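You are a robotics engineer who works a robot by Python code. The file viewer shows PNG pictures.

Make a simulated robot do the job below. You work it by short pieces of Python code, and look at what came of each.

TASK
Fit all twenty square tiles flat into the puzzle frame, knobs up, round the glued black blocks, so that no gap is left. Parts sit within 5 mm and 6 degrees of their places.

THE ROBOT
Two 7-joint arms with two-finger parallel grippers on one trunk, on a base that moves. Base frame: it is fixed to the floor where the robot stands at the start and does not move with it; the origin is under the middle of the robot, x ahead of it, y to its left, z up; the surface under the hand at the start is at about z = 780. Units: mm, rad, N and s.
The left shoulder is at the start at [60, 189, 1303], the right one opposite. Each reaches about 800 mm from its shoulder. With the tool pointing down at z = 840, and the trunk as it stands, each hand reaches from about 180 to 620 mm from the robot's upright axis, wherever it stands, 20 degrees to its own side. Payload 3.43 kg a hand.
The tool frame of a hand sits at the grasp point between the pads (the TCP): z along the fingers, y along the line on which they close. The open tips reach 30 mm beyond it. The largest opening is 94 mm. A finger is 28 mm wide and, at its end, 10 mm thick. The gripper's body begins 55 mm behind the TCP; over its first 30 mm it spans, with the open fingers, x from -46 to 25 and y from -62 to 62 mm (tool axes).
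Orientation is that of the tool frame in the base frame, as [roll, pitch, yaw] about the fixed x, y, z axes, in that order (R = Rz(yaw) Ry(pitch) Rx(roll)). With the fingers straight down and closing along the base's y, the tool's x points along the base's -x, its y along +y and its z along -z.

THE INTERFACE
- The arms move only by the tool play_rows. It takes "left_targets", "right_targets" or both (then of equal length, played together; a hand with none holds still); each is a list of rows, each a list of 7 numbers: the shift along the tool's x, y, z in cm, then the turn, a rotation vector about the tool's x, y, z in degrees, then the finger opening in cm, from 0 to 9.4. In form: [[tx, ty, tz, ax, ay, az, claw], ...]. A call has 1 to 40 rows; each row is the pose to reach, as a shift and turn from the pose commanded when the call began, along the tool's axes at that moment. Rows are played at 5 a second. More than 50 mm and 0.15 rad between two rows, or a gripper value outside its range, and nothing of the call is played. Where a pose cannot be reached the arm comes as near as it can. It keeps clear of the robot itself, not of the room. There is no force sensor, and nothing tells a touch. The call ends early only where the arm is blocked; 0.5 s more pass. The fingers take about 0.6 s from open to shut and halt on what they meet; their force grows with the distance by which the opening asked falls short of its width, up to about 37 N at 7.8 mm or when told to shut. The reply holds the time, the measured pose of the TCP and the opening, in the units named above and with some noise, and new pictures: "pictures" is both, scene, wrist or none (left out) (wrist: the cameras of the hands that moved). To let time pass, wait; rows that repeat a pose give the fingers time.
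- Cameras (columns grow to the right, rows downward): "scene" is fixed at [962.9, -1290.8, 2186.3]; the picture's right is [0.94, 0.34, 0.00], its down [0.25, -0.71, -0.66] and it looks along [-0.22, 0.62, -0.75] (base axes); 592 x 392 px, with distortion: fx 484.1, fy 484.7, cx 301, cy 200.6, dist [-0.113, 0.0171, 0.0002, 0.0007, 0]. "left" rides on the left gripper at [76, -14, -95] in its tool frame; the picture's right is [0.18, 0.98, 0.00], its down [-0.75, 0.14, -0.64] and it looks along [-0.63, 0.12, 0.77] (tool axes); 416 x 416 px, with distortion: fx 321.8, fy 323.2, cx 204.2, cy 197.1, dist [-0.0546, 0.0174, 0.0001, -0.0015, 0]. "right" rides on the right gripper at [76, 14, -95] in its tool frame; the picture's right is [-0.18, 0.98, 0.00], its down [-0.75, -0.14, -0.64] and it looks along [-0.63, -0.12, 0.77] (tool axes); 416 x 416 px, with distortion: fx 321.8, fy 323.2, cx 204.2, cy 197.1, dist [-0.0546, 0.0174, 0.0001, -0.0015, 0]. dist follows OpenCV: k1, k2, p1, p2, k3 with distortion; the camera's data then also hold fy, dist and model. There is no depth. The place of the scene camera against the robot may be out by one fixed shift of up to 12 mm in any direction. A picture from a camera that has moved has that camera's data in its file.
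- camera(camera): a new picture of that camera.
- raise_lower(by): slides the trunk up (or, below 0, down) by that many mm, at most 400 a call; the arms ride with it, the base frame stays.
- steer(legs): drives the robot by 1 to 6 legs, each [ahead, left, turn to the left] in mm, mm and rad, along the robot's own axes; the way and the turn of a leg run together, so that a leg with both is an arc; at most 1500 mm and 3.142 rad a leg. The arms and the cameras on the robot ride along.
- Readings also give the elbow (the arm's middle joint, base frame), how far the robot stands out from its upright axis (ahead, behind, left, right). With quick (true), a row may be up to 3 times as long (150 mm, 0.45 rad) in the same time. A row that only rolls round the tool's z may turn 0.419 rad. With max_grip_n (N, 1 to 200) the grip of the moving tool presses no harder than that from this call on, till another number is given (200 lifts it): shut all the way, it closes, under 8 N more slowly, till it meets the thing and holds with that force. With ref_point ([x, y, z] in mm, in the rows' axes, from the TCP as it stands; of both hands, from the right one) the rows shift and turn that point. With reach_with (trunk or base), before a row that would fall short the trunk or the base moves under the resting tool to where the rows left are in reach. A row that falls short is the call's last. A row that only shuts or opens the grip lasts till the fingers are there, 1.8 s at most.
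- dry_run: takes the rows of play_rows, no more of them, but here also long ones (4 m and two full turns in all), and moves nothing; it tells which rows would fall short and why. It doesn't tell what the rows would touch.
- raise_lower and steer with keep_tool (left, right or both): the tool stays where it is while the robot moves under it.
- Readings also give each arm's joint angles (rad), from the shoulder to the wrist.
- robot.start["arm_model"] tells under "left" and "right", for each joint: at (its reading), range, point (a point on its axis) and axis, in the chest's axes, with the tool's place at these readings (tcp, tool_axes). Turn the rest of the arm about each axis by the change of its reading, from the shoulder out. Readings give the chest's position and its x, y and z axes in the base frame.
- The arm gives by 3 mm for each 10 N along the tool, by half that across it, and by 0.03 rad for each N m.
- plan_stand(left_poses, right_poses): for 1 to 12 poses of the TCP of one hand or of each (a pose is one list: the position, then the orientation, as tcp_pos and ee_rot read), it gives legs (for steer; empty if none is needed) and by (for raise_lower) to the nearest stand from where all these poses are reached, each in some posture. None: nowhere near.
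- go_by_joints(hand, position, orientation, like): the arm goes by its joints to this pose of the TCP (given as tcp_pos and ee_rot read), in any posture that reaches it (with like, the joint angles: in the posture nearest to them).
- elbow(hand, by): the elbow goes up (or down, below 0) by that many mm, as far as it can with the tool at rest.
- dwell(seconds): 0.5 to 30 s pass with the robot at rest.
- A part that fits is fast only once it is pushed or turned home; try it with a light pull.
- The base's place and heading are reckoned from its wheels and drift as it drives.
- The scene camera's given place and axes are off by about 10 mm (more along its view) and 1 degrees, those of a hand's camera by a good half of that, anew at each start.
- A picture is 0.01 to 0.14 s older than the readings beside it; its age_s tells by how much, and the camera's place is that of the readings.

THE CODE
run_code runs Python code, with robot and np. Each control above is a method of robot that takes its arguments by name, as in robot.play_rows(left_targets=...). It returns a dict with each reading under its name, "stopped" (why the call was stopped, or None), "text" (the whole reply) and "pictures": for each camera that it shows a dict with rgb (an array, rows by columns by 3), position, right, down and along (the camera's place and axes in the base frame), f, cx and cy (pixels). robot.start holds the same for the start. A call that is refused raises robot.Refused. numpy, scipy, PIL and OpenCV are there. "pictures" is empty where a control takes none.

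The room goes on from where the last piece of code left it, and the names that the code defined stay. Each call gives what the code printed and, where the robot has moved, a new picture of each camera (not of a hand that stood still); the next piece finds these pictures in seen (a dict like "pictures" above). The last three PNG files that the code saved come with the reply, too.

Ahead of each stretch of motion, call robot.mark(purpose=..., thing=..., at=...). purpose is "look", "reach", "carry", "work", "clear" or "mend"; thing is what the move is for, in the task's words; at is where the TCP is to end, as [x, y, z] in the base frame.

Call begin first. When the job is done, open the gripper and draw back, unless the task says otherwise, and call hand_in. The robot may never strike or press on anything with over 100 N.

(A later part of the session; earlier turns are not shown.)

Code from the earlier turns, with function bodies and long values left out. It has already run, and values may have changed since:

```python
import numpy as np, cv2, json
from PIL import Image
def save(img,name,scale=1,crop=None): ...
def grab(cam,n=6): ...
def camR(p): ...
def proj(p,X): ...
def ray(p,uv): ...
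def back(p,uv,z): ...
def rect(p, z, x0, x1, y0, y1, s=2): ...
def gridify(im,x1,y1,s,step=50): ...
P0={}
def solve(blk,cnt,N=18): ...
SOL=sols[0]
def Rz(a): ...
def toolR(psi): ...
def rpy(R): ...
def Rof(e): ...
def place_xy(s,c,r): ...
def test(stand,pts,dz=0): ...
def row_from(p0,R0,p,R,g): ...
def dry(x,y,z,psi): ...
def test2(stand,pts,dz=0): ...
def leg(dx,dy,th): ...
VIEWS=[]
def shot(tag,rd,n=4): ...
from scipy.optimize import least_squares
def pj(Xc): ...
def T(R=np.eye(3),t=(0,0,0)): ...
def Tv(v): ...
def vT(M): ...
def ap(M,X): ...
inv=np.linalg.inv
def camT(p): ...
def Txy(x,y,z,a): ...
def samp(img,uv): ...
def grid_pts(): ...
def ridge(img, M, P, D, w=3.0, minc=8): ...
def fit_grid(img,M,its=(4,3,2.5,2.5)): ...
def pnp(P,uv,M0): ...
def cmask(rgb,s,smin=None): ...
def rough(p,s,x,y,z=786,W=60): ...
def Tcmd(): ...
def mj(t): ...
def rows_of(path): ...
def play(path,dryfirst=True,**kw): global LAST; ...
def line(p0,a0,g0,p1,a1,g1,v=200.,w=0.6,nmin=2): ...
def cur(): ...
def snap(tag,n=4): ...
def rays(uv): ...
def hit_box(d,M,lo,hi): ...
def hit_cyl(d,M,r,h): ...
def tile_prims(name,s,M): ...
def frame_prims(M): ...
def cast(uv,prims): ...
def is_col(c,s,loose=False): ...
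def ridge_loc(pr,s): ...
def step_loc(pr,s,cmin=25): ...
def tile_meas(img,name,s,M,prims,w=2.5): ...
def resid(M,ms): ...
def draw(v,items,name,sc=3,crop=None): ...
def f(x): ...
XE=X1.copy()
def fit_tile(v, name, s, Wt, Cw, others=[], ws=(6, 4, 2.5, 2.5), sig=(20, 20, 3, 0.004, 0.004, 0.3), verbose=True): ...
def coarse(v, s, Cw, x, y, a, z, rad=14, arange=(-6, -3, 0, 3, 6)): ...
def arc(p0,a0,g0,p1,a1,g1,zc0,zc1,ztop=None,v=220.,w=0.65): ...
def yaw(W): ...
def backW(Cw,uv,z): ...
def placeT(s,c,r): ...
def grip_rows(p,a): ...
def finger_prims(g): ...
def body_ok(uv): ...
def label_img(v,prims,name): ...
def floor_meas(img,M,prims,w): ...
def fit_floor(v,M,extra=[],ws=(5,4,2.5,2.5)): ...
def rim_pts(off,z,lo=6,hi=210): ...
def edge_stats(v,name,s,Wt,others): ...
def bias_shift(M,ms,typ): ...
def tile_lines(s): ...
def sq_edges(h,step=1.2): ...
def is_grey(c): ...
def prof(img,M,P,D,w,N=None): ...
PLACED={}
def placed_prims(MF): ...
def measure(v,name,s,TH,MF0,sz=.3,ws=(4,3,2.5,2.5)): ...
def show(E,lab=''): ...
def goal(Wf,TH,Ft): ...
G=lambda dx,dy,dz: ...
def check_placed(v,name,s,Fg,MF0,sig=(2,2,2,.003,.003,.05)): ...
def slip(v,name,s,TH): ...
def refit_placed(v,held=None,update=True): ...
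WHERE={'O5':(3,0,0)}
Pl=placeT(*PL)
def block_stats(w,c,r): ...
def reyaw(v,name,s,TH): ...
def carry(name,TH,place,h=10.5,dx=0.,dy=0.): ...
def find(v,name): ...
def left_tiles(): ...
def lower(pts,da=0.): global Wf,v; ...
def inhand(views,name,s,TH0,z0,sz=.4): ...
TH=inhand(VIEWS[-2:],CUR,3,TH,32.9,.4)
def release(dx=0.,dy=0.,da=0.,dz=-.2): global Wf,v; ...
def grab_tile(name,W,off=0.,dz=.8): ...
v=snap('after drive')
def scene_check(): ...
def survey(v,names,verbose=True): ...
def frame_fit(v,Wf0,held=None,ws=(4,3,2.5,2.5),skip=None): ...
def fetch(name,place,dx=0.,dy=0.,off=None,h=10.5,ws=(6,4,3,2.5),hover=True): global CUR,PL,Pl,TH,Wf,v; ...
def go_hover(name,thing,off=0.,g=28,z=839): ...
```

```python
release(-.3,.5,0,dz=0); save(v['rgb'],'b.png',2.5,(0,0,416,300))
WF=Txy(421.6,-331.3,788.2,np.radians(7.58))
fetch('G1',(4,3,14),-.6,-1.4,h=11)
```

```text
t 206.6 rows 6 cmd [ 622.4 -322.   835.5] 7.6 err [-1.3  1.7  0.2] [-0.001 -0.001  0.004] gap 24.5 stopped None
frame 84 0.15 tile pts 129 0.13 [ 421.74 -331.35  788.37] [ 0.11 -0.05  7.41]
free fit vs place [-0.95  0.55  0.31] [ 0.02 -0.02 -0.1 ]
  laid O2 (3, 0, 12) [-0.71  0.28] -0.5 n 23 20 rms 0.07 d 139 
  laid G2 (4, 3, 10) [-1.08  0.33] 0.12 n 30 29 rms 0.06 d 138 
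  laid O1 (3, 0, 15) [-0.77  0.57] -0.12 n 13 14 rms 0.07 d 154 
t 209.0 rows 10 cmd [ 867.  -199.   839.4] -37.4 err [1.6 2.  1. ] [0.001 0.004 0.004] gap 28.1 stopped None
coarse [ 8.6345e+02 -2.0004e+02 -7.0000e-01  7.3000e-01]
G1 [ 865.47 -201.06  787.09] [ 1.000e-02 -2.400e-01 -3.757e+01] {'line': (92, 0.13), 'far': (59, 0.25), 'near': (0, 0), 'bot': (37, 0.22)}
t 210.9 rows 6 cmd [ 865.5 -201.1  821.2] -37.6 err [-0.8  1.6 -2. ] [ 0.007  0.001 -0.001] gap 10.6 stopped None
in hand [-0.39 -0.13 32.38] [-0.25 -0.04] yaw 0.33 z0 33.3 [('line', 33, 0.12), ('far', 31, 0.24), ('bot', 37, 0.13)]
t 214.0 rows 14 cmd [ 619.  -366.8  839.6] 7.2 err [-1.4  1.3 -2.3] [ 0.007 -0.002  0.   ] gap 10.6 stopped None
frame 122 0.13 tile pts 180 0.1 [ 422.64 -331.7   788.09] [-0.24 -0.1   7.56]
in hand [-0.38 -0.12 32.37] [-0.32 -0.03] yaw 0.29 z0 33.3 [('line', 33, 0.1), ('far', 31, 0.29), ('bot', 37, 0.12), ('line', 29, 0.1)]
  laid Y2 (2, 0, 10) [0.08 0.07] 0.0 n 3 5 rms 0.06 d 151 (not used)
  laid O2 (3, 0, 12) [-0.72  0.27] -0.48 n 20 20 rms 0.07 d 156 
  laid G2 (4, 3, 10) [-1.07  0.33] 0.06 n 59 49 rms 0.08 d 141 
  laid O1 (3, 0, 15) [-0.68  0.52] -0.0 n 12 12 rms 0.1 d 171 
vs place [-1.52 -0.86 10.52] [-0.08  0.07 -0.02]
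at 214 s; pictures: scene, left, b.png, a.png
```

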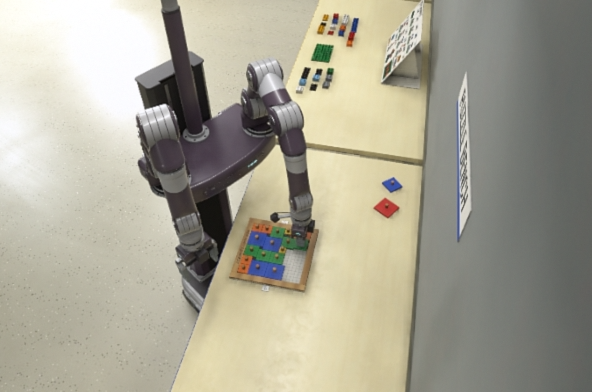

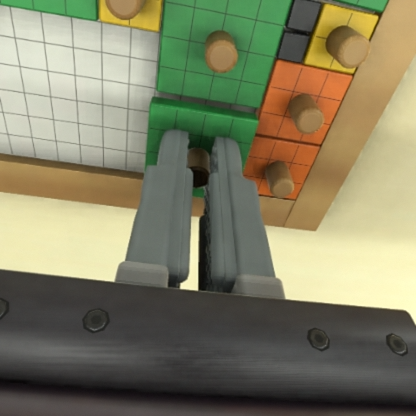

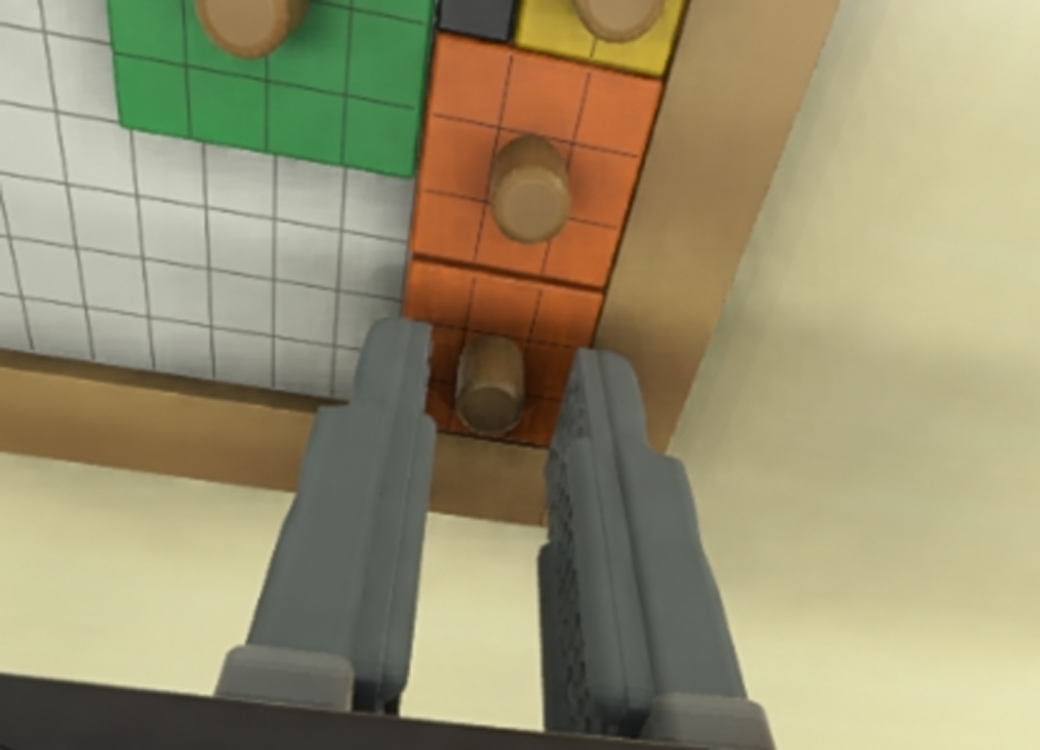

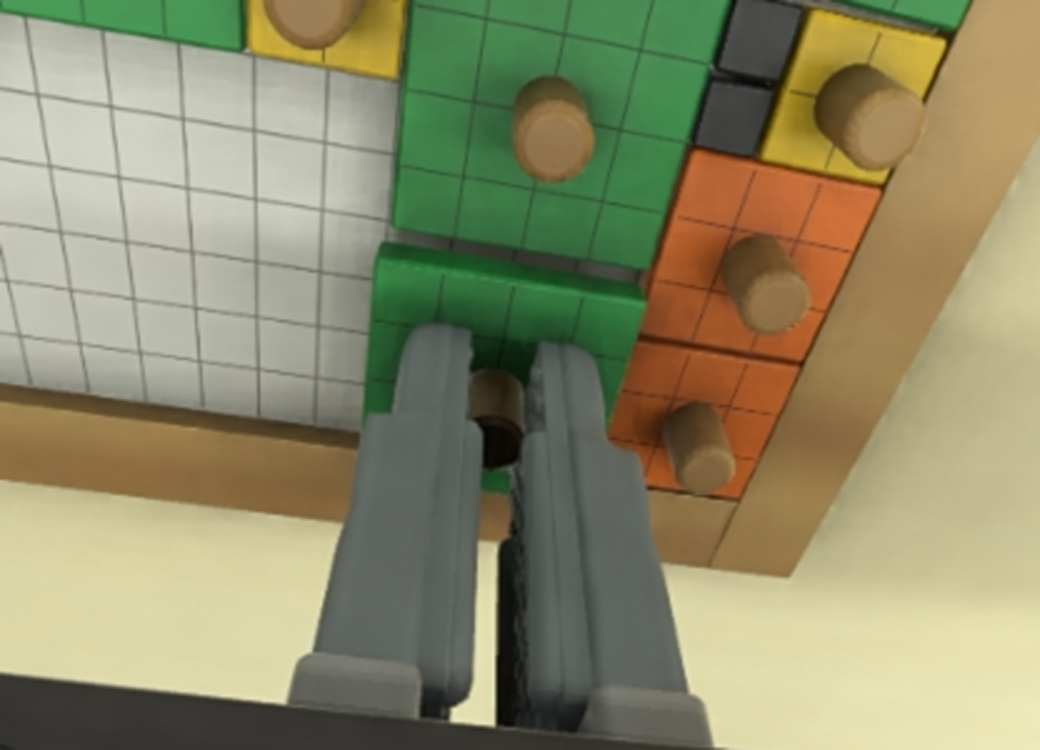

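```python
E=lower([(-.9,-.8,9.3),(-.9,-.7,7.6),(-.85,-.5,5.2),(-.8,.6,2.4)])
```

```text
t 215.2 rows 4 cmd [ 619.6 -365.3  831.5] 7.3 err [-1.6  1.7 -2.4] [ 0.007 -0.002 -0.   ] gap 10.6 stopped None
frame 110 0.12 tile pts 183 0.09 [ 423.07 -332.26  788.09] [-0.24 -0.11  7.58]
vs place [-1.17  1.14  2.36] [-0.07  0.08 -0.02]
slip (28, 0.1)
at 215 s; pictures: scene, left, a.png
```

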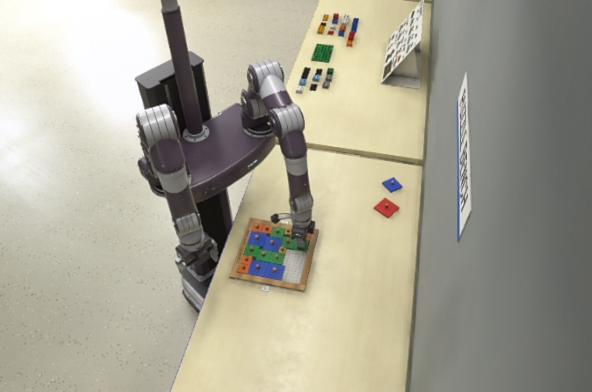

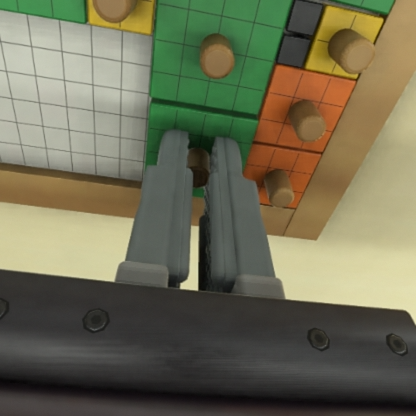

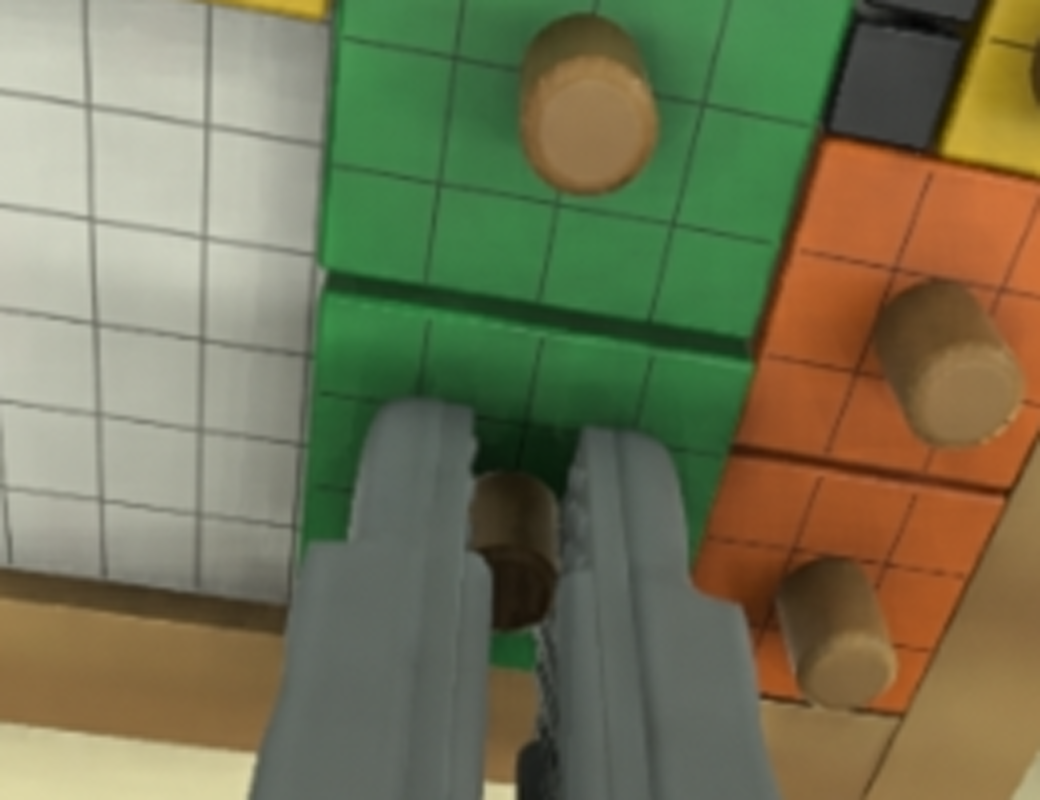

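```python
release(-.7,1.,0,dz=0); save(v['rgb'],'b.png',2.5,(0,0,416,300))
WF=Txy(421.8,-331.5,788.2,np.radians(7.58))
fetch('B1',(5,13,13),-.8,1.6,h=11)
```

```text
t 217.1 rows 6 cmd [ 620.1 -365.4  835.1] 7.3 err [-1.1  1.9 -1.2] [ 0.005 -0.002  0.   ] gap 23.9 stopped None
frame 109 0.13 tile pts 226 0.14 [ 422.14 -332.3   788.02] [-0.19 -0.19  7.55]
free fit vs place [-0.59  0.37  0.45] [-0.34 -0.65 -0.29]
  laid Y2 (2, 0, 10) [0.08 0.05] -0.11 n 3 5 rms 0.04 d 146 (not used)
  laid O2 (3, 0, 12) [-0.75  0.47] -0.12 n 20 20 rms 0.06 d 151 
  laid G2 (4, 3, 10) [-1.05  0.34] 0.09 n 58 47 rms 0.08 d 136 
  laid O1 (3, 0, 15) [-0.7  0.5] -0.05 n 8 12 rms 0.06 d 166 
  laid G1 (4, 3, 14) [-0.42  0.43] -0.15 n 22 31 rms 0.12 d 155 
t 221.2 rows 15 cmd [859.3  38.2 839.4] 50.2 err [-0.7  1.7  2.8] [ 0.001 -0.     0.001] gap 28.7 stopped None
coarse [8.588e+02 3.320e+01 8.800e-01 7.000e-01]
B1 [859.96  36.36 785.21] [-2.100e-01  1.000e-02  4.982e+01] {'line': (159, 0.12), 'far': (78, 0.17), 'near': (29, 0.31), 'bot': (47, 0.2)}
t 223.2 rows 6 cmd [860.   36.4 820. ] 49.8 err [-1.8  0.9  0.2] [0.003 0.002 0.001] gap 10.7 stopped None
in hand [-0.88 -0.11 32.87] [-0.31  0.09] yaw 0.02 z0 33.3 [('line', 75, 0.13), ('far', 73, 0.16), ('bot', 47, 0.23)]
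t 228.2 rows 20 cmd [ 628.8 -489.9  840.1] 7.6 err [-0.8  0.5 -1.9] [ 0.002 -0.002  0.002] gap 10.7 stopped None
frame 112 0.12 tile pts 248 0.09 [ 422.59 -330.47  789.08] [-0.06  0.06  7.36]
in hand [-0.85 -0.1  32.87] [-0.34  0.18] yaw 0.01 z0 33.3 [('line', 75, 0.11), ('far', 73, 0.18), ('bot', 47, 0.27), ('line', 75, 0.11)]
  laid G3 (4, 9, 8) [-0.95  0.62] 0.04 n 38 36 rms 0.06 d 152 
  laid B3 (5, 13, 8) [-1.62  0.12] -0.03 n 60 55 rms 0.08 d 138 
  laid G1 (4, 3, 14) [-0.5   0.42] -0.11 n 29 31 rms 0.08 d 213 (not used)
vs place [-1.05  1.39 10.11] [-0.28  0.12  0.21]
at 228 s; pictures: scene, left, b.png, a.png
```

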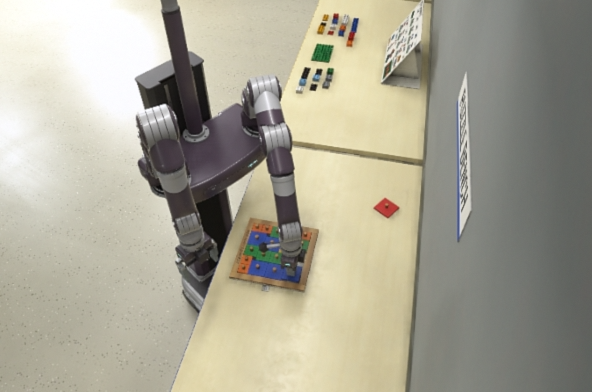

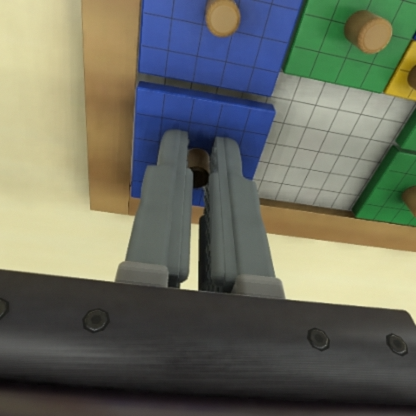

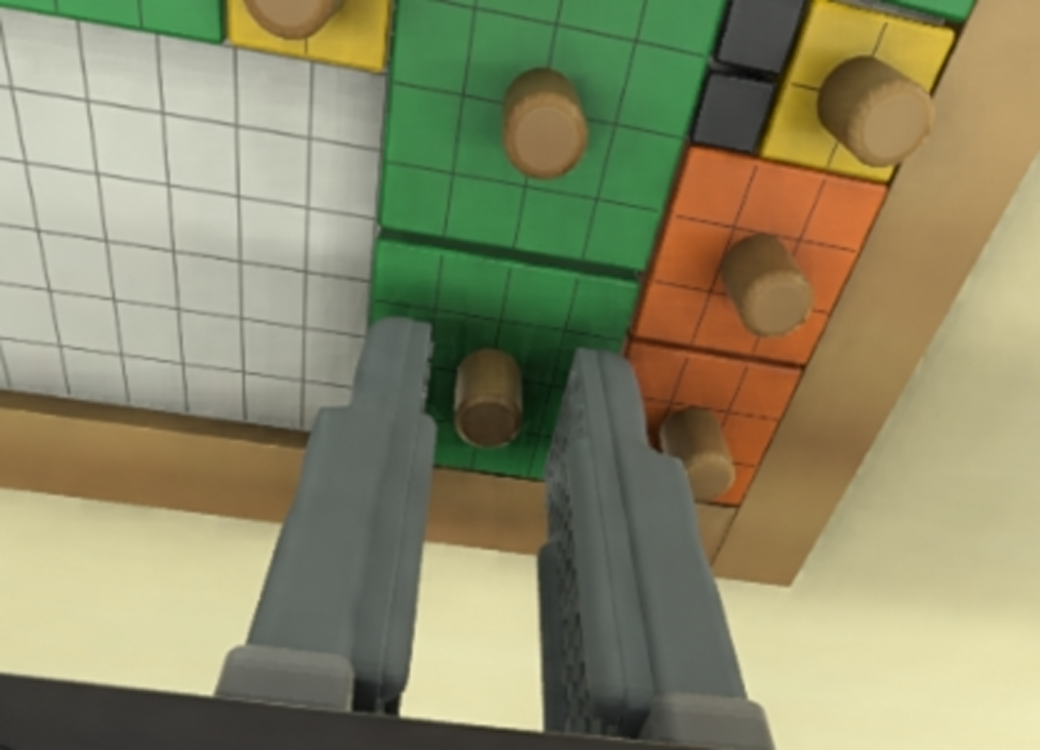

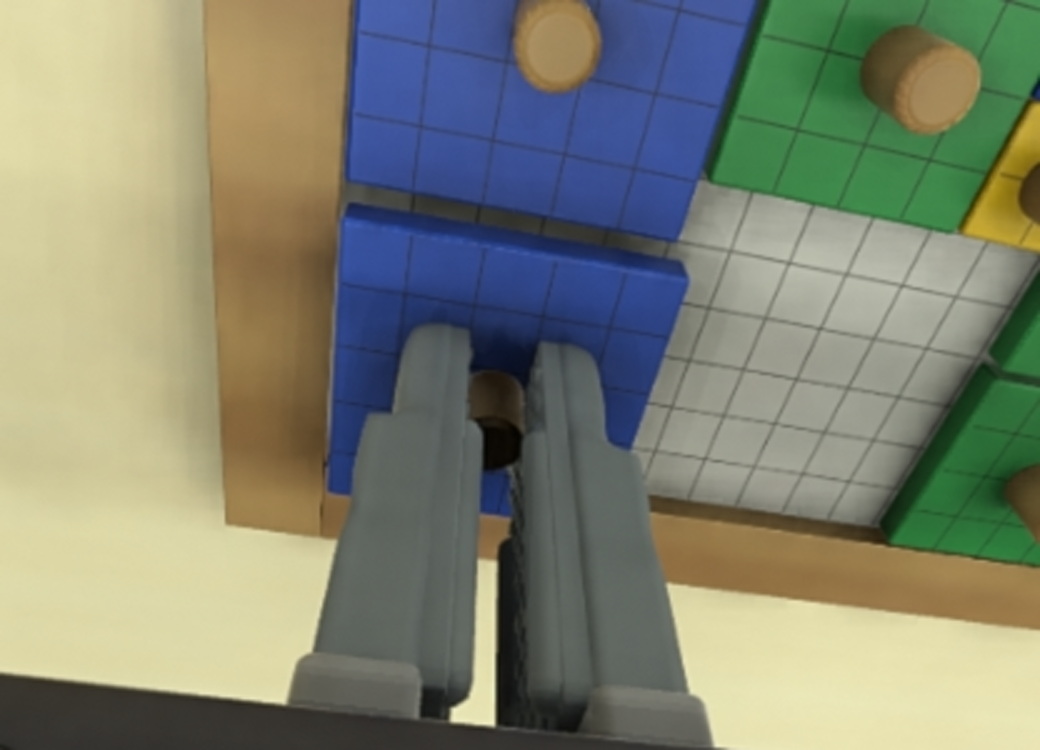

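```python
E=lower([(-1.,1.3,8.2),(-1.,1.,5.4),(-.9,-.3,2.6)])
```

```text
t 229.2 rows 3 cmd [ 629.2 -491.5  832.6] 7.4 err [-1.8  0.6 -3.2] [ 0.004 -0.004 -0.002] gap 10.7 stopped None
frame 114 0.12 tile pts 231 0.09 [ 421.58 -331.53  789.18] [-0.2   0.05  7.65]
vs place [-0.71 -0.35  2.02] [-0.15  0.13 -0.29]
slip (75, 0.11)
at 229 s; pictures: scene, left, a.png
```

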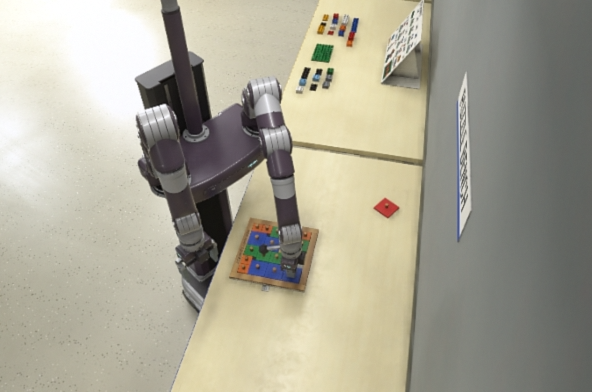

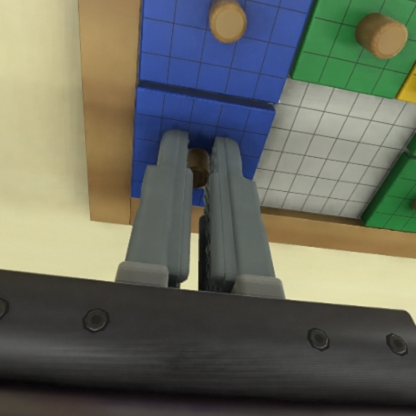

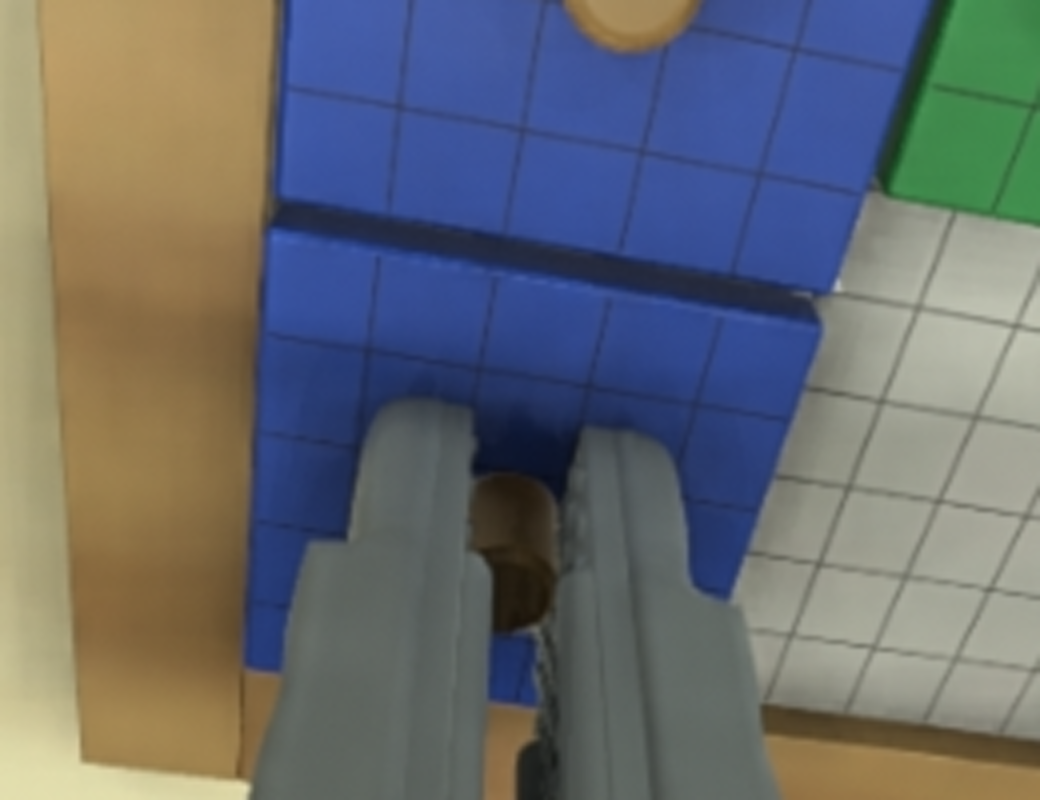

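```python
release(-.7,-.5,-.1,dz=0)
print({k:(np.round((inv(placeT(*WHERE[k]))@F)[:2,3],2).tolist(),round(np.degrees(yaw(F)),2)) for k,(s,F) in PLACED.items()})
ps=scene_check()
```

```text
t 231.0 rows 6 cmd [ 629.2 -491.7  836.5] 7.5 err [-0.9  0.3 -1.4] [ 0.007 -0.002  0.002] gap 23.7 stopped None
frame 108 0.1 tile pts 337 0.17 [ 422.87 -330.86  788.16] [-0.4   0.06  7.37]
free fit vs place [-1.75  0.12 -0.13] [-0.05  0.15  0.32]
  laid G3 (4, 9, 8) [-0.97  0.58] 0.11 n 37 36 rms 0.07 d 150 
  laid B3 (5, 13, 8) [-1.64  0.09] -0.03 n 61 56 rms 0.08 d 135 
  laid G1 (4, 3, 14) [-0.43  0.43] -0.1 n 28 24 rms 0.1 d 212 (not used)
  laid B1 (5, 13, 13) [-1.8   0.11] 0.33 n 39 57 rms 0.09 d 156 
{'O5': ([-0.24, 0.08], np.float64(0.31)), 'O3': ([0.31, 0.14], np.float64(0.3)), 'B5': ([-0.33, 0.06], np.float64(-0.19)), 'G6': ([0.44, 0.71], np.float64(0.15)), 'O6': ([-0.27, 0.58], np.float64(-0.12)), 'O4': ([-0.19, 1.14], np.float64(0.09)), 'G5': ([-0.59, 0.59], np.float64(-0.51)), 'B4': ([-0.8, 0.51], np.float64(0.06)), 'G4': ([-0.36, 0.87], np.float64(0.22)), 'Y2': ([0.08, 0.11], np.float64(0.0)), 'O2': ([-0.75, 0.47], np.float64(-0.12)), 'B2': ([-0.77, 0.16], np.float64(-0.05)), 'G2': ([-1.05, 0.34], np.float64(0.09)), 'Y1': ([-1.31, 0.56], np.float64(-0.42)), 'G3': ([-0.97, 0.58], np.float64(0.11)), 'B3': ([-1.64, 0.09], np.float64(-0.03)), 'O1': ([-0.7, 0.5], np.float64(-0.05)), 'G1': ([-0.42, 0.43], np.float64(-0.15)), 'B1': ([-1.8, 0.11], np.float64(0.33))}
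R1 [867.1 -62.  -25.   68.2  67.1] [867.2 -62.  -25.6  68.5  67.7] [864. -88.]
at 231 s; pictures: scene, left, a.png
```

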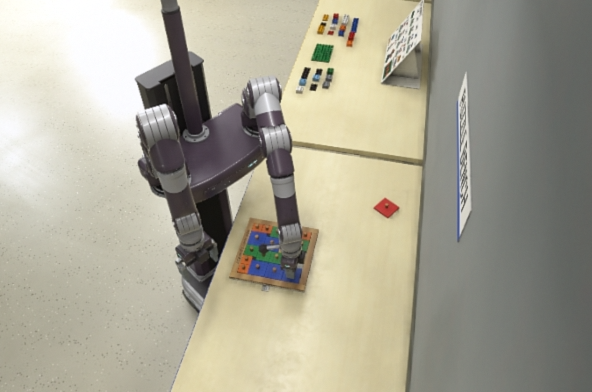

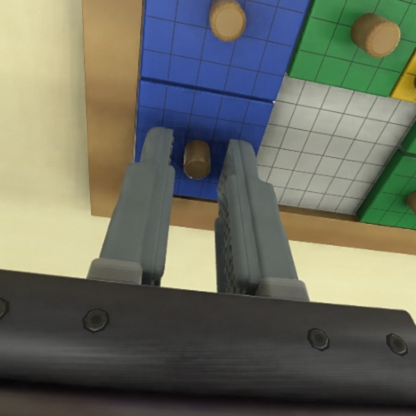

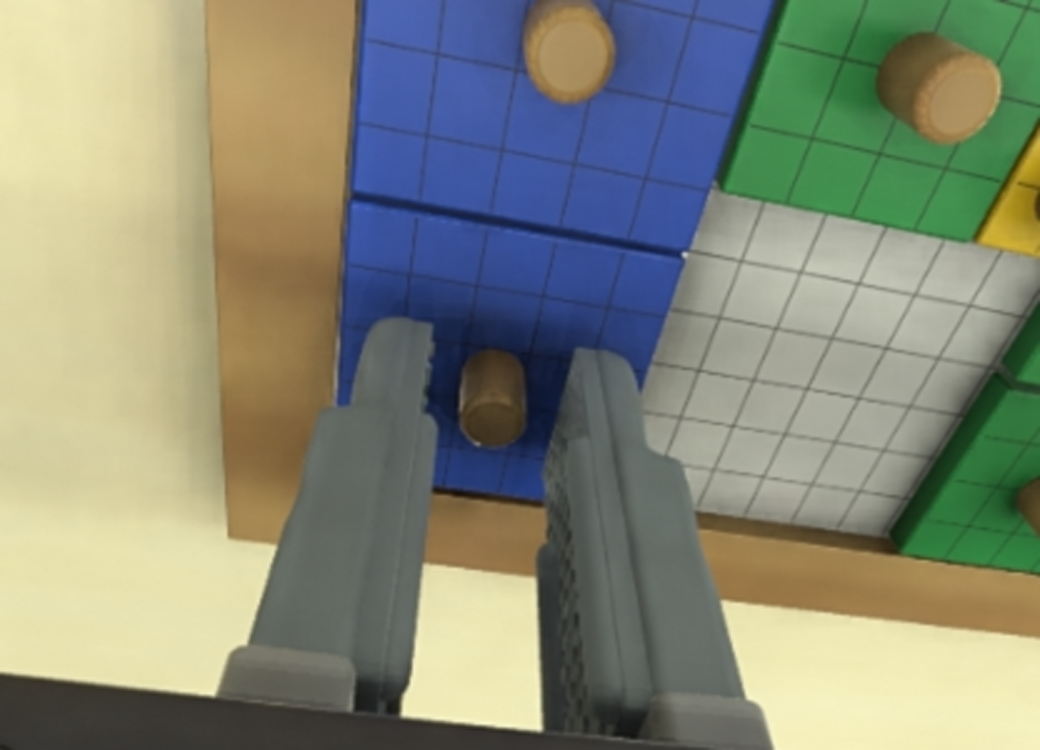

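```python
WF=Txy(422.2,-331.3,788.5,np.radians(7.52))
fetch('R1',(6,7,12),-.5,.3,h=11)
```

```text
t 234.9 rows 15 cmd [864.2 -87.6 839.4] -25.2 err [-0.2  0.9 -0.5] [ 0.002 -0.004  0.004] gap 28.4 stopped None
coarse [ 8.6225e+02 -8.6590e+01 -4.4000e-01  6.8000e-01]
R1 [863.99 -87.14 788.07] [ -0.34   0.26 -25.51] {'line': (228, 0.1), 'far': (90, 0.2), 'near': (18, 0.31), 'bot': (37, 0.11)}
t 236.9 rows 6 cmd [864.  -87.1 821.8] -25.5 err [-0.4  0.9 -1.8] [0.002 0.003 0.001] gap 10.6 stopped None
in hand [-0.99 -0.08 32.47] [-0.28 -0.07] yaw 0.16 z0 33.3 [('line', 149, 0.1), ('far', 100, 0.14), ('bot', 46, 0.12)]
t 241.3 rows 17 cmd [ 614.8 -426.5  840. ] 7.4 err [-0.6  0.9 -4.4] [ 0.003  0.    -0.003] gap 10.6 stopped None
Traceback (most recent call last):
  File "code62", line 19, in frame_fit
    prims=frame_prims(M)+placed_prims(M)+ex; ms=floor_meas(v['rgbf'],M,prims,w); TM={}
                                                ~~~~~~~~~~^^^^^^^^^^^^^^^^^^^^^
  File "code22", line 18, in floor_meas
    lab,top,_=cast(uv[idx]+n[idx]*k*(w+.5),prims); ok[idx]&=(lab=='floor')&top
              ~~~~^^^^^^^^^^^^^^^^^^^^^^^^^^^^^^^
  File "code17", line 28, in cast
    d=rays(uv); best=np.full(d.shape[:-1],np.inf); lab=np.full(d.shape[:-1],'table',object); top=np.ones(d.shape[:-1],bool)
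  File "code17", line 5, in rays
    sh=uv.shape[:-1]; n=cv2.undistortPointsIter(np.asarray(uv,float).reshape(-1,1,2),Kmat,INT['dist'],None,None,(3,20,1e-8)).reshape(-1,2)
                        ~~~~~~~~~~~~~~~~~~~~~~~^^^^^^^^^^^^^^^^^^^^^^^^^^^^^^^^^^^^^^^^^^^^^^^^^^^^^^^^^^^^^^^^^^^^^^^^^^^^^
cv2.error: OpenCV(4.12.0) /io/opencv/modules/calib3d/src/undistort.dispatch.cpp:347: error: (-215:Assertion failed) CV_IS_MAT(_src) && CV_IS_MAT(_dst) && (_src->rows == 1 || _src->cols == 1) && (_dst->rows == 1 || _dst->cols == 1) && _src->cols + _src->rows - 1 == _dst->rows + _dst->cols - 1 && (CV_MAT_TYPE(_src->type) == CV_32FC2 || CV_MAT_TYPE(_src->type) == CV_64FC2) && (CV_MAT_TYPE(_dst->type) == CV_32FC2 || CV_MAT_TYPE(_dst->type) == CV_64FC2) in function 'cvUndistortPointsInternal'
at 241 s; pictures: scene, left
```

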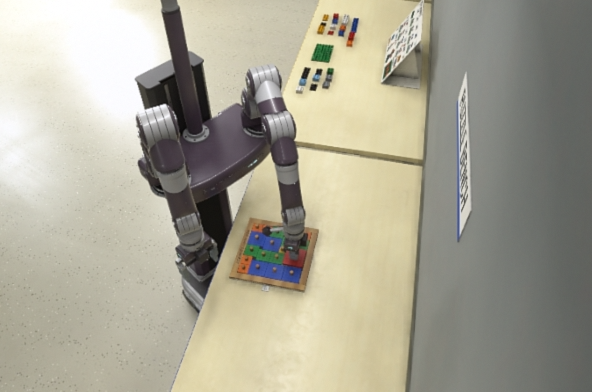

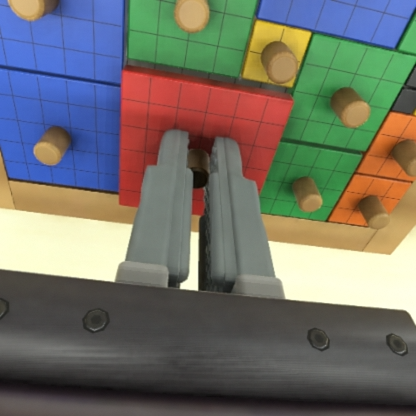

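```python
_rays=rays
def rays(uv):
    uv=np.asarray(uv,float)
    return np.zeros(uv.shape[:-1]+(3,)) if uv.size==0 else _rays(uv)
v=VIEWS[-1]; vg=VIEWS[-2]; print(v['tag'],vg['tag'])
Wf=frame_fit(v,WF,('R1',6,TH),ws=(7,5,3,2.5))
TH=inhand([vg,v],'R1',6,TH,33.3,.7); refit_placed(v,('R1',6,TH),update=False)
E=inv(Pl)@inv(Wf)@v['Tc']@TH; show(E,'vs place'); print(slip(v,'R1',6,TH))
label_img(v,frame_prims(v['MF'])+placed_prims(v['MF'])+tile_prims(CUR,6,inv(XE)@TH),'b.png')
```

```text
hover place R1 grip R1
frame 0 nan tile pts 646 0.09 [ 421.96 -331.75  789.94] [-0.1  -0.02  7.69]
in hand [-1.01 -0.07 32.44] [-0.25 -0.07] yaw 0.16 z0 33.3 [('line', 149, 0.11), ('far', 100, 0.16), ('bot', 51, 0.2), ('line', 146, 0.12)]
  laid B4 (5, 4, 5) [-0.84  0.53] -0.08 n 13 23 rms 0.06 d 146 
  laid O2 (3, 0, 12) [-0.74  0.47] -0.1 n 7 15 rms 0.08 d 188 
  laid G2 (4, 3, 10) [-1.09  0.31] 0.1 n 58 58 rms 0.08 d 160 
  laid G3 (4, 9, 8) [-0.96  0.61] 0.1 n 32 31 rms 0.07 d 137 
  laid B3 (5, 13, 8) [-1.63  0.11] -0.05 n 37 41 rms 0.09 d 148 
  laid O1 (3, 0, 15) [-0.67  0.53] -0.03 n 18 18 rms 0.1 d 203 (not used)
  laid G1 (4, 3, 14) [-0.44  0.43] -0.11 n 50 53 rms 0.09 d 180 
  laid B1 (5, 13, 13) [-1.79  0.09] 0.3 n 90 102 rms 0.12 d 169 
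vs place [-0.52  0.16  9.31] [-0.15 -0.05 -0.17]
(146, 0.12)
at 241 s; pictures: b.png
```

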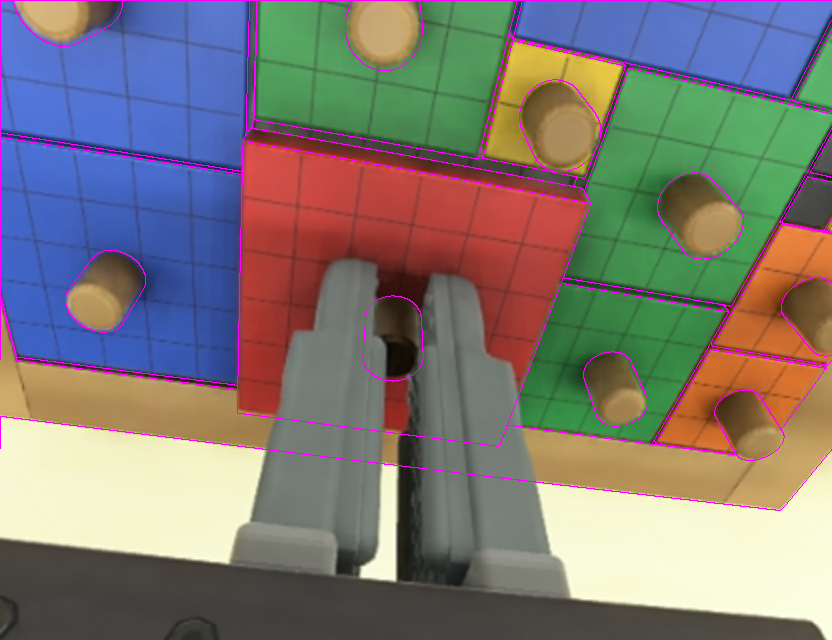

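```python
E=lower([(-.5,.25,8.2),(-.5,.25,6.8),(-.5,.25,5.),(-.5,.25,3.)],da=-.1)
```

```text
t 242.5 rows 4 cmd [ 614.8 -426.4  833.7] 7.4 err [ 1.5  0.6 -1.6] [ 0.004  0.    -0.004] gap 10.6 stopped None
frame 0 nan tile pts 629 0.09 [ 420.79 -332.28  788.51] [-0.13 -0.01  7.74]
vs place [0.62 0.43 4.41] [-0.12 -0.07 -0.15]
slip (146, 0.12)
at 243 s; pictures: scene, left, a.png
```

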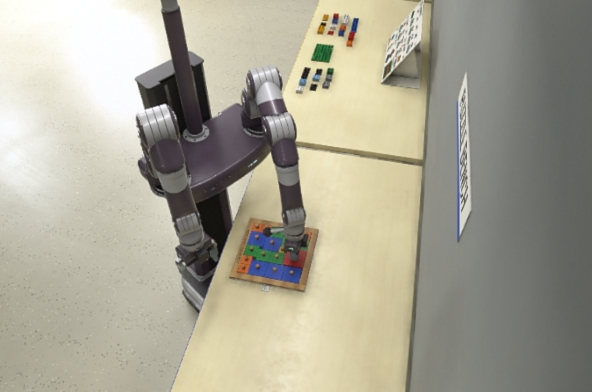

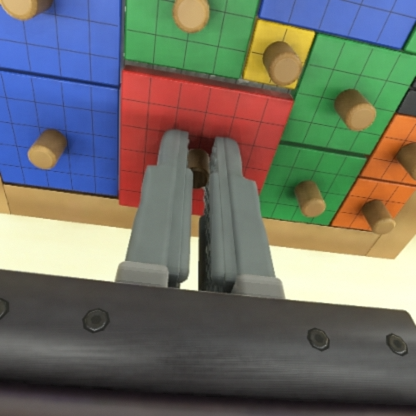

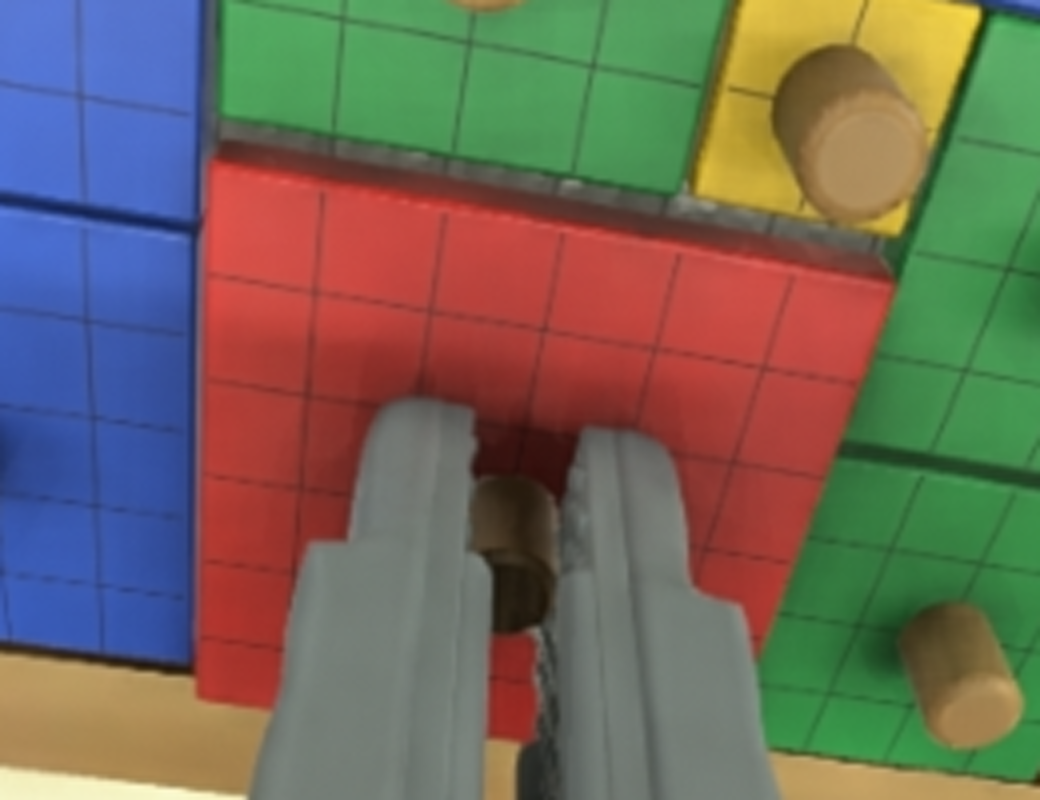

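```python
release(-.1,.3,-.1,dz=-.2)
```

```text
t 244.5 rows 7 cmd [ 614.2 -426.7  835.1] 7.5 err [-0.8  1.3 -1.8] [ 0.007  0.001 -0.003] gap 24.2 stopped None
frame 0 nan tile pts 779 0.09 [ 421.71 -332.64  787.58] [-0.34 -0.08  7.73]
free fit vs place [-0.22  0.09  0.12] [-0.12  0.02 -0.04]
  laid B4 (5, 4, 5) [-0.79  0.5 ] 0.01 n 16 25 rms 0.06 d 143 
  laid O2 (3, 0, 12) [-0.73  0.48] -0.13 n 11 14 rms 0.07 d 186 
  laid G2 (4, 3, 10) [-1.06  0.32] 0.07 n 58 58 rms 0.07 d 157 
  laid G3 (4, 9, 8) [-0.92  0.65] 0.03 n 34 32 rms 0.08 d 134 
  laid B3 (5, 13, 8) [-1.61  0.13] -0.03 n 35 38 rms 0.08 d 145 
  laid O1 (3, 0, 15) [-0.73  0.52] -0.1 n 16 18 rms 0.11 d 201 (not used)
  laid G1 (4, 3, 14) [-0.43  0.43] -0.1 n 38 40 rms 0.09 d 178 
  laid B1 (5, 13, 13) [-1.8  0.1] 0.28 n 86 100 rms 0.12 d 167 
  laid R1 (6, 7, 12) [-0.15  0.11] -0.01 n 74 86 rms 0.1 d 156
at 244 s; pictures: scene, left, a.png
```

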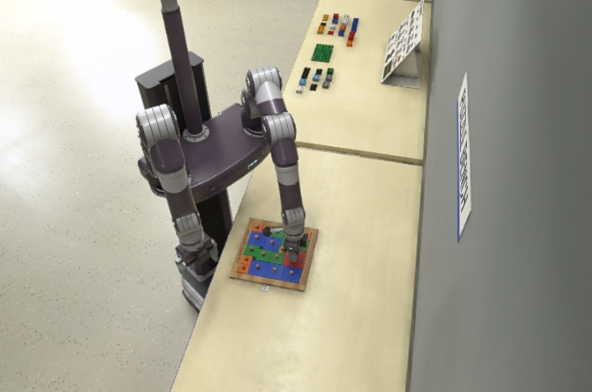

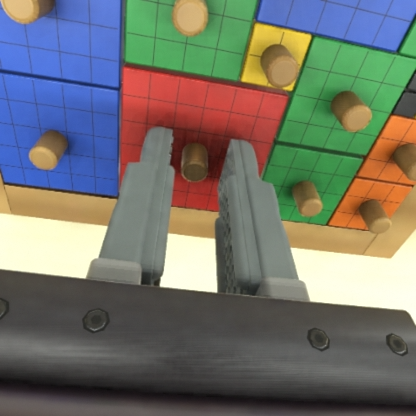

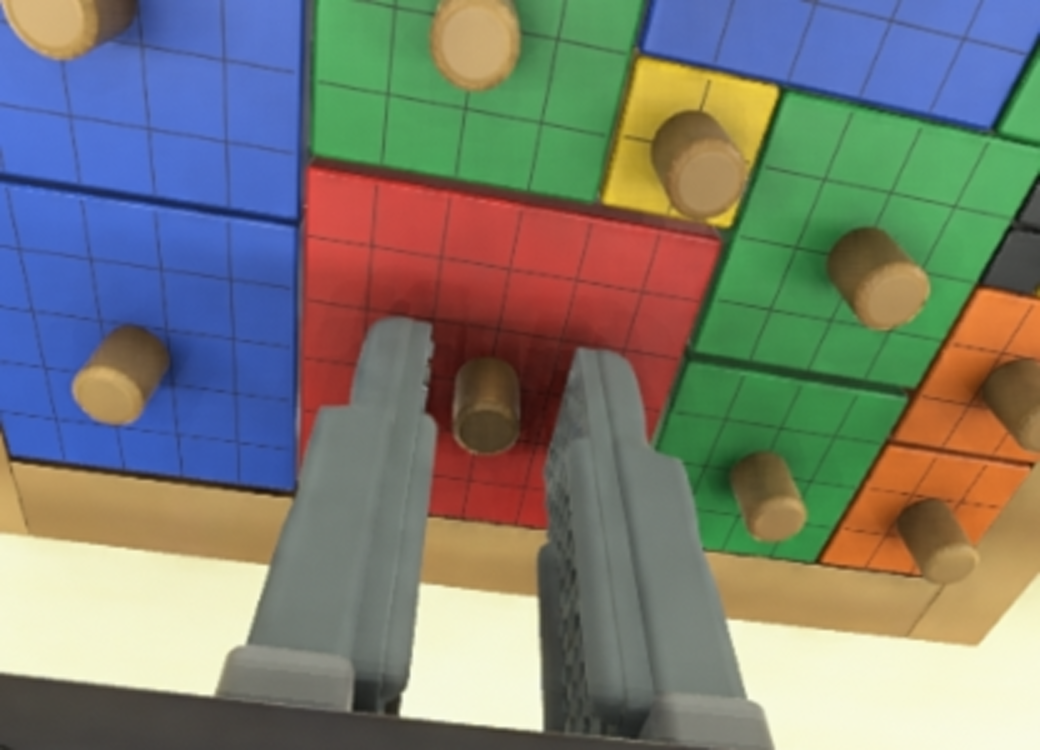

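```python
p,a,g=cur()
for tgt in ([470,-445,960],[485,-445,960],[500,-440,960],[530,-440,960],[570,-430,960]):
    path=arc(p,a,g,tgt,a,94,p[2]+30,0,ztop=25)
    d=robot.dry_run(left_targets=rows_of(path)); print(tgt,d['text'][:100])
    if 'every row' in d['text']: break
robot.mark(purpose="clear",thing="red tile",at=list(map(float,tgt)))
play(path)
v=snap('final',6); Wf=frame_fit(v,Wf,ws=(4,3,2.5,2.5)) if False else Wf
save(v['rgb'],'a.png',2.5,(0,0,416,320))
ps,_=grab('scene',8); Image.fromarray(gridify(rect(ps,793,370,720,-570,-220,3),720,-220,3)).save('b.png')
```

```text
[470, -445, 960] every row is in reach
t 246.4 rows 8 cmd [ 470. -445.  960.] 7.5 err [-2.7  0.6 -3.3] [ 0.007 -0.001 -0.005] gap 93.1 stopped None
at 246 s; pictures: scene, left, a.png, b.png
```

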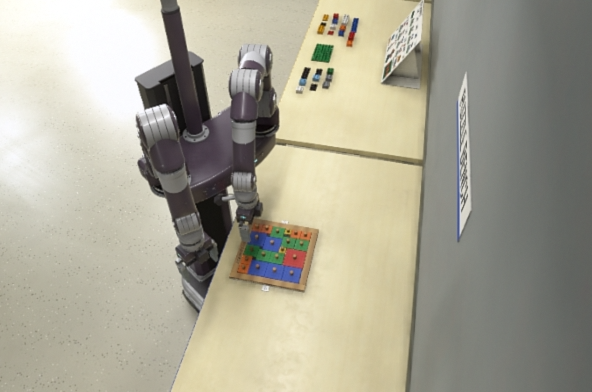

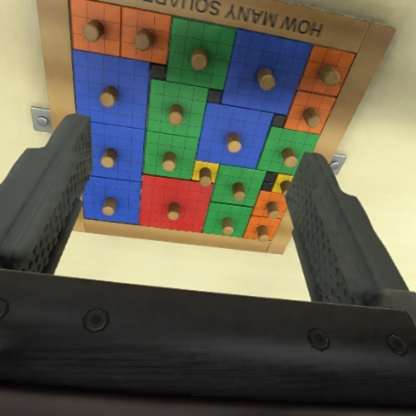

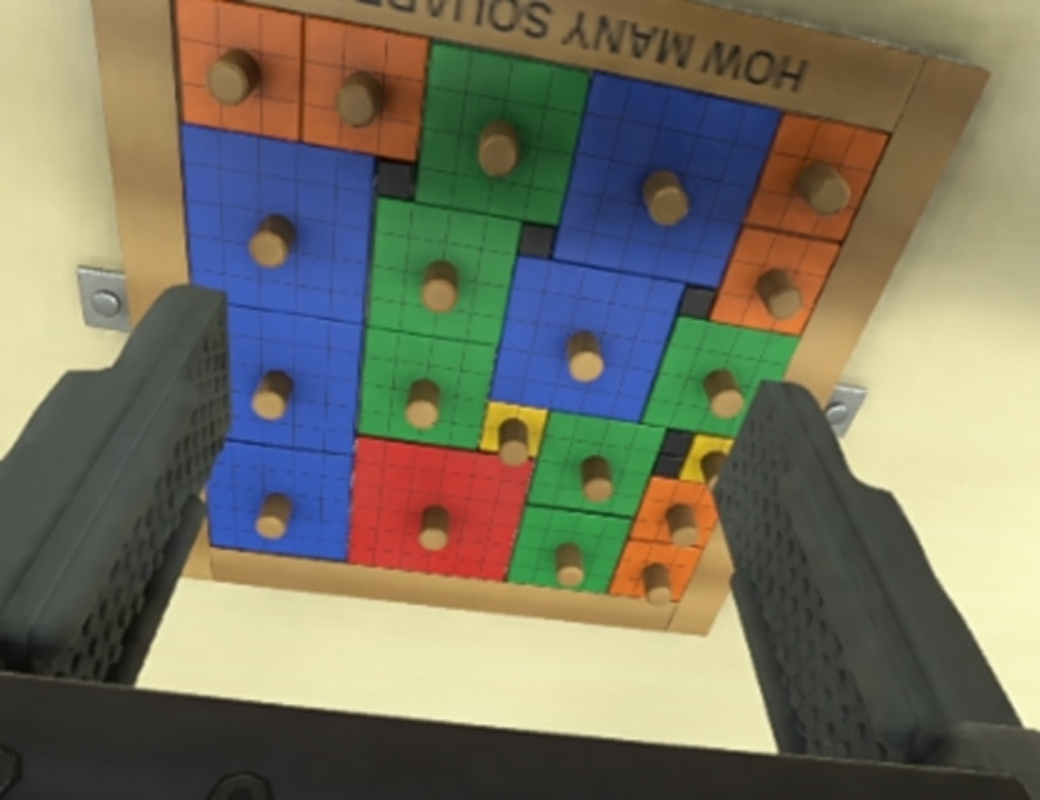

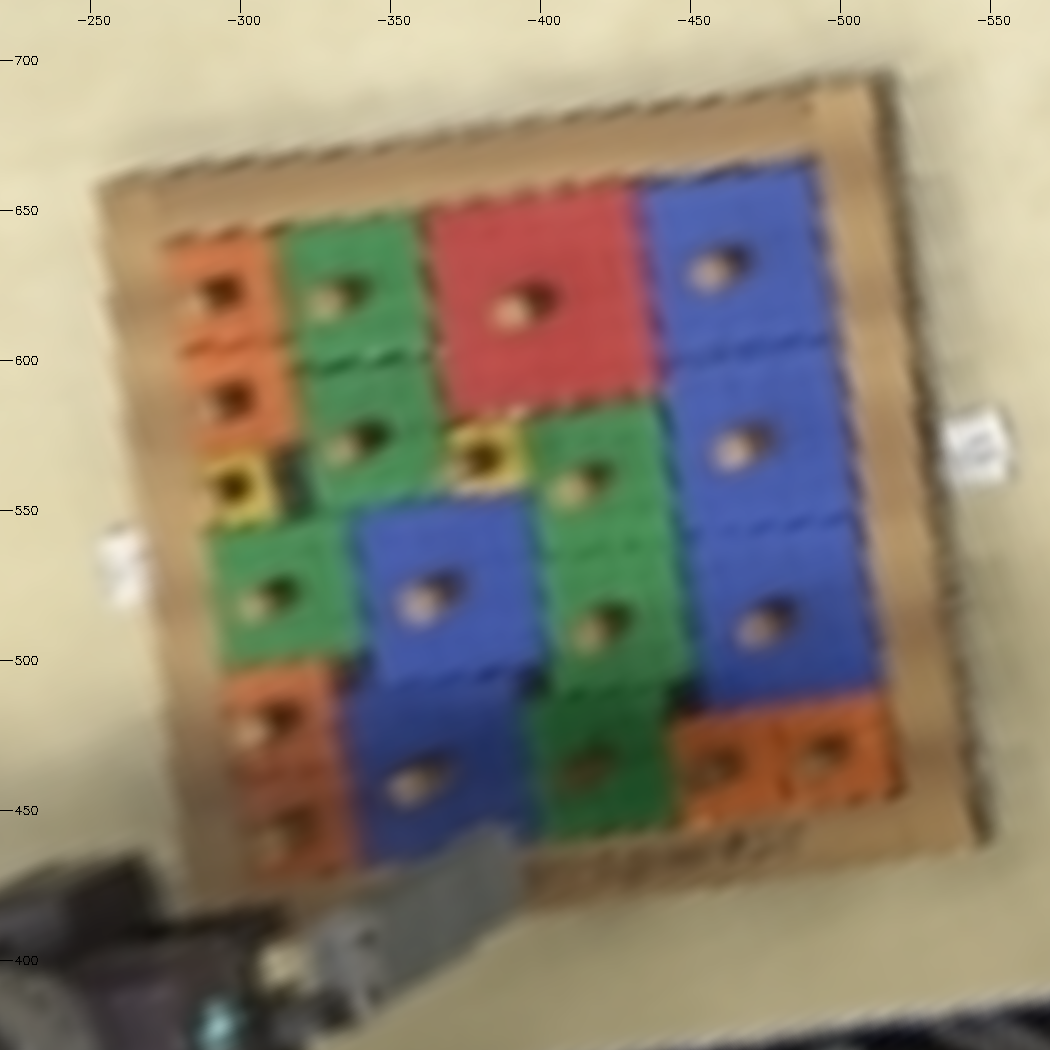

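```python
M=inv(v['Tc']@XE)@Wf; ex=finger_prims(v['gap'])
for w in (5,4,3,2.5):
    prims=frame_prims(M)+placed_prims(M)+ex
    TM={k:tile_meas(v['rgbf'],k,s,M@F,prims,w)['line'] for k,(s,F) in PLACED.items()}
    q=least_squares(lambda x:np.concatenate([resid(M@Tv(x)@PLACED[k][1],m) for k,m in TM.items()]),np.zeros(6),loss='soft_l1',f_scale=.2,x_scale=[1,1,1,.01,.01,.01]); M=M@Tv(q.x)
for k,m in TM.items():
    E=inv(placeT(*WHERE[k]))@PLACED[k][1]
    print(k,WHERE[k],'off %.1f mm %.1f deg'%(np.linalg.norm(E[:2,3]),np.degrees(yaw(E))),'pts',len(m[0]),'rms px',round(float(np.sqrt(np.mean(resid(M@PLACED[k][1],m)**2))),2) if len(m[0]) else None)
print(len(PLACED),sorted(WHERE.values())==sorted(SOL))
label_img(v,frame_prims(M)+placed_prims(M),'a.png')
ps,_=grab('scene',6); save(np.concatenate([P0['scene']['rgb'][0:150,280:480],ps['rgb'][0:150,280:480]],1),'b.png',3)
```

```text
O5 (3, 0, 0) off 0.3 mm 0.3 deg pts 40 rms px 0.17
O3 (3, 0, 3) off 0.3 mm 0.3 deg pts 38 rms px 0.15
B5 (5, 3, 0) off 0.3 mm -0.2 deg pts 145 rms px 0.1
G6 (4, 8, 0) off 0.8 mm 0.2 deg pts 101 rms px 0.13
O6 (3, 12, 0) off 0.6 mm -0.1 deg pts 38 rms px 0.2
O4 (3, 15, 0) off 1.2 mm 0.1 deg pts 38 rms px 0.13
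G5 (4, 0, 6) off 0.8 mm -0.5 deg pts 77 rms px 0.12
B4 (5, 4, 5) off 0.9 mm 0.0 deg pts 165 rms px 0.12
G4 (4, 9, 4) off 0.9 mm 0.2 deg pts 110 rms px 0.15
Y2 (2, 0, 10) off 0.1 mm 0.0 deg pts 4 rms px 0.15
O2 (3, 0, 12) off 0.9 mm -0.1 deg pts 26 rms px 0.16
B2 (5, 13, 3) off 0.8 mm -0.1 deg pts 151 rms px 0.18
G2 (4, 3, 10) off 1.1 mm 0.1 deg pts 74 rms px 0.14
Y1 (2, 7, 10) off 1.4 mm -0.4 deg pts 8 rms px 0.21
G3 (4, 9, 8) off 1.1 mm 0.0 deg pts 79 rms px 0.17
B3 (5, 13, 8) off 1.6 mm -0.0 deg pts 97 rms px 0.17
O1 (3, 0, 15) off 0.9 mm -0.0 deg pts 26 rms px 0.17
G1 (4, 3, 14) off 0.6 mm -0.1 deg pts 53 rms px 0.14
B1 (5, 13, 13) off 1.8 mm 0.3 deg pts 86 rms px 0.19
R1 (6, 7, 12) off 0.2 mm -0.0 deg pts 140 rms px 0.16
20 True
at 246 s; pictures: a.png, b.png
```

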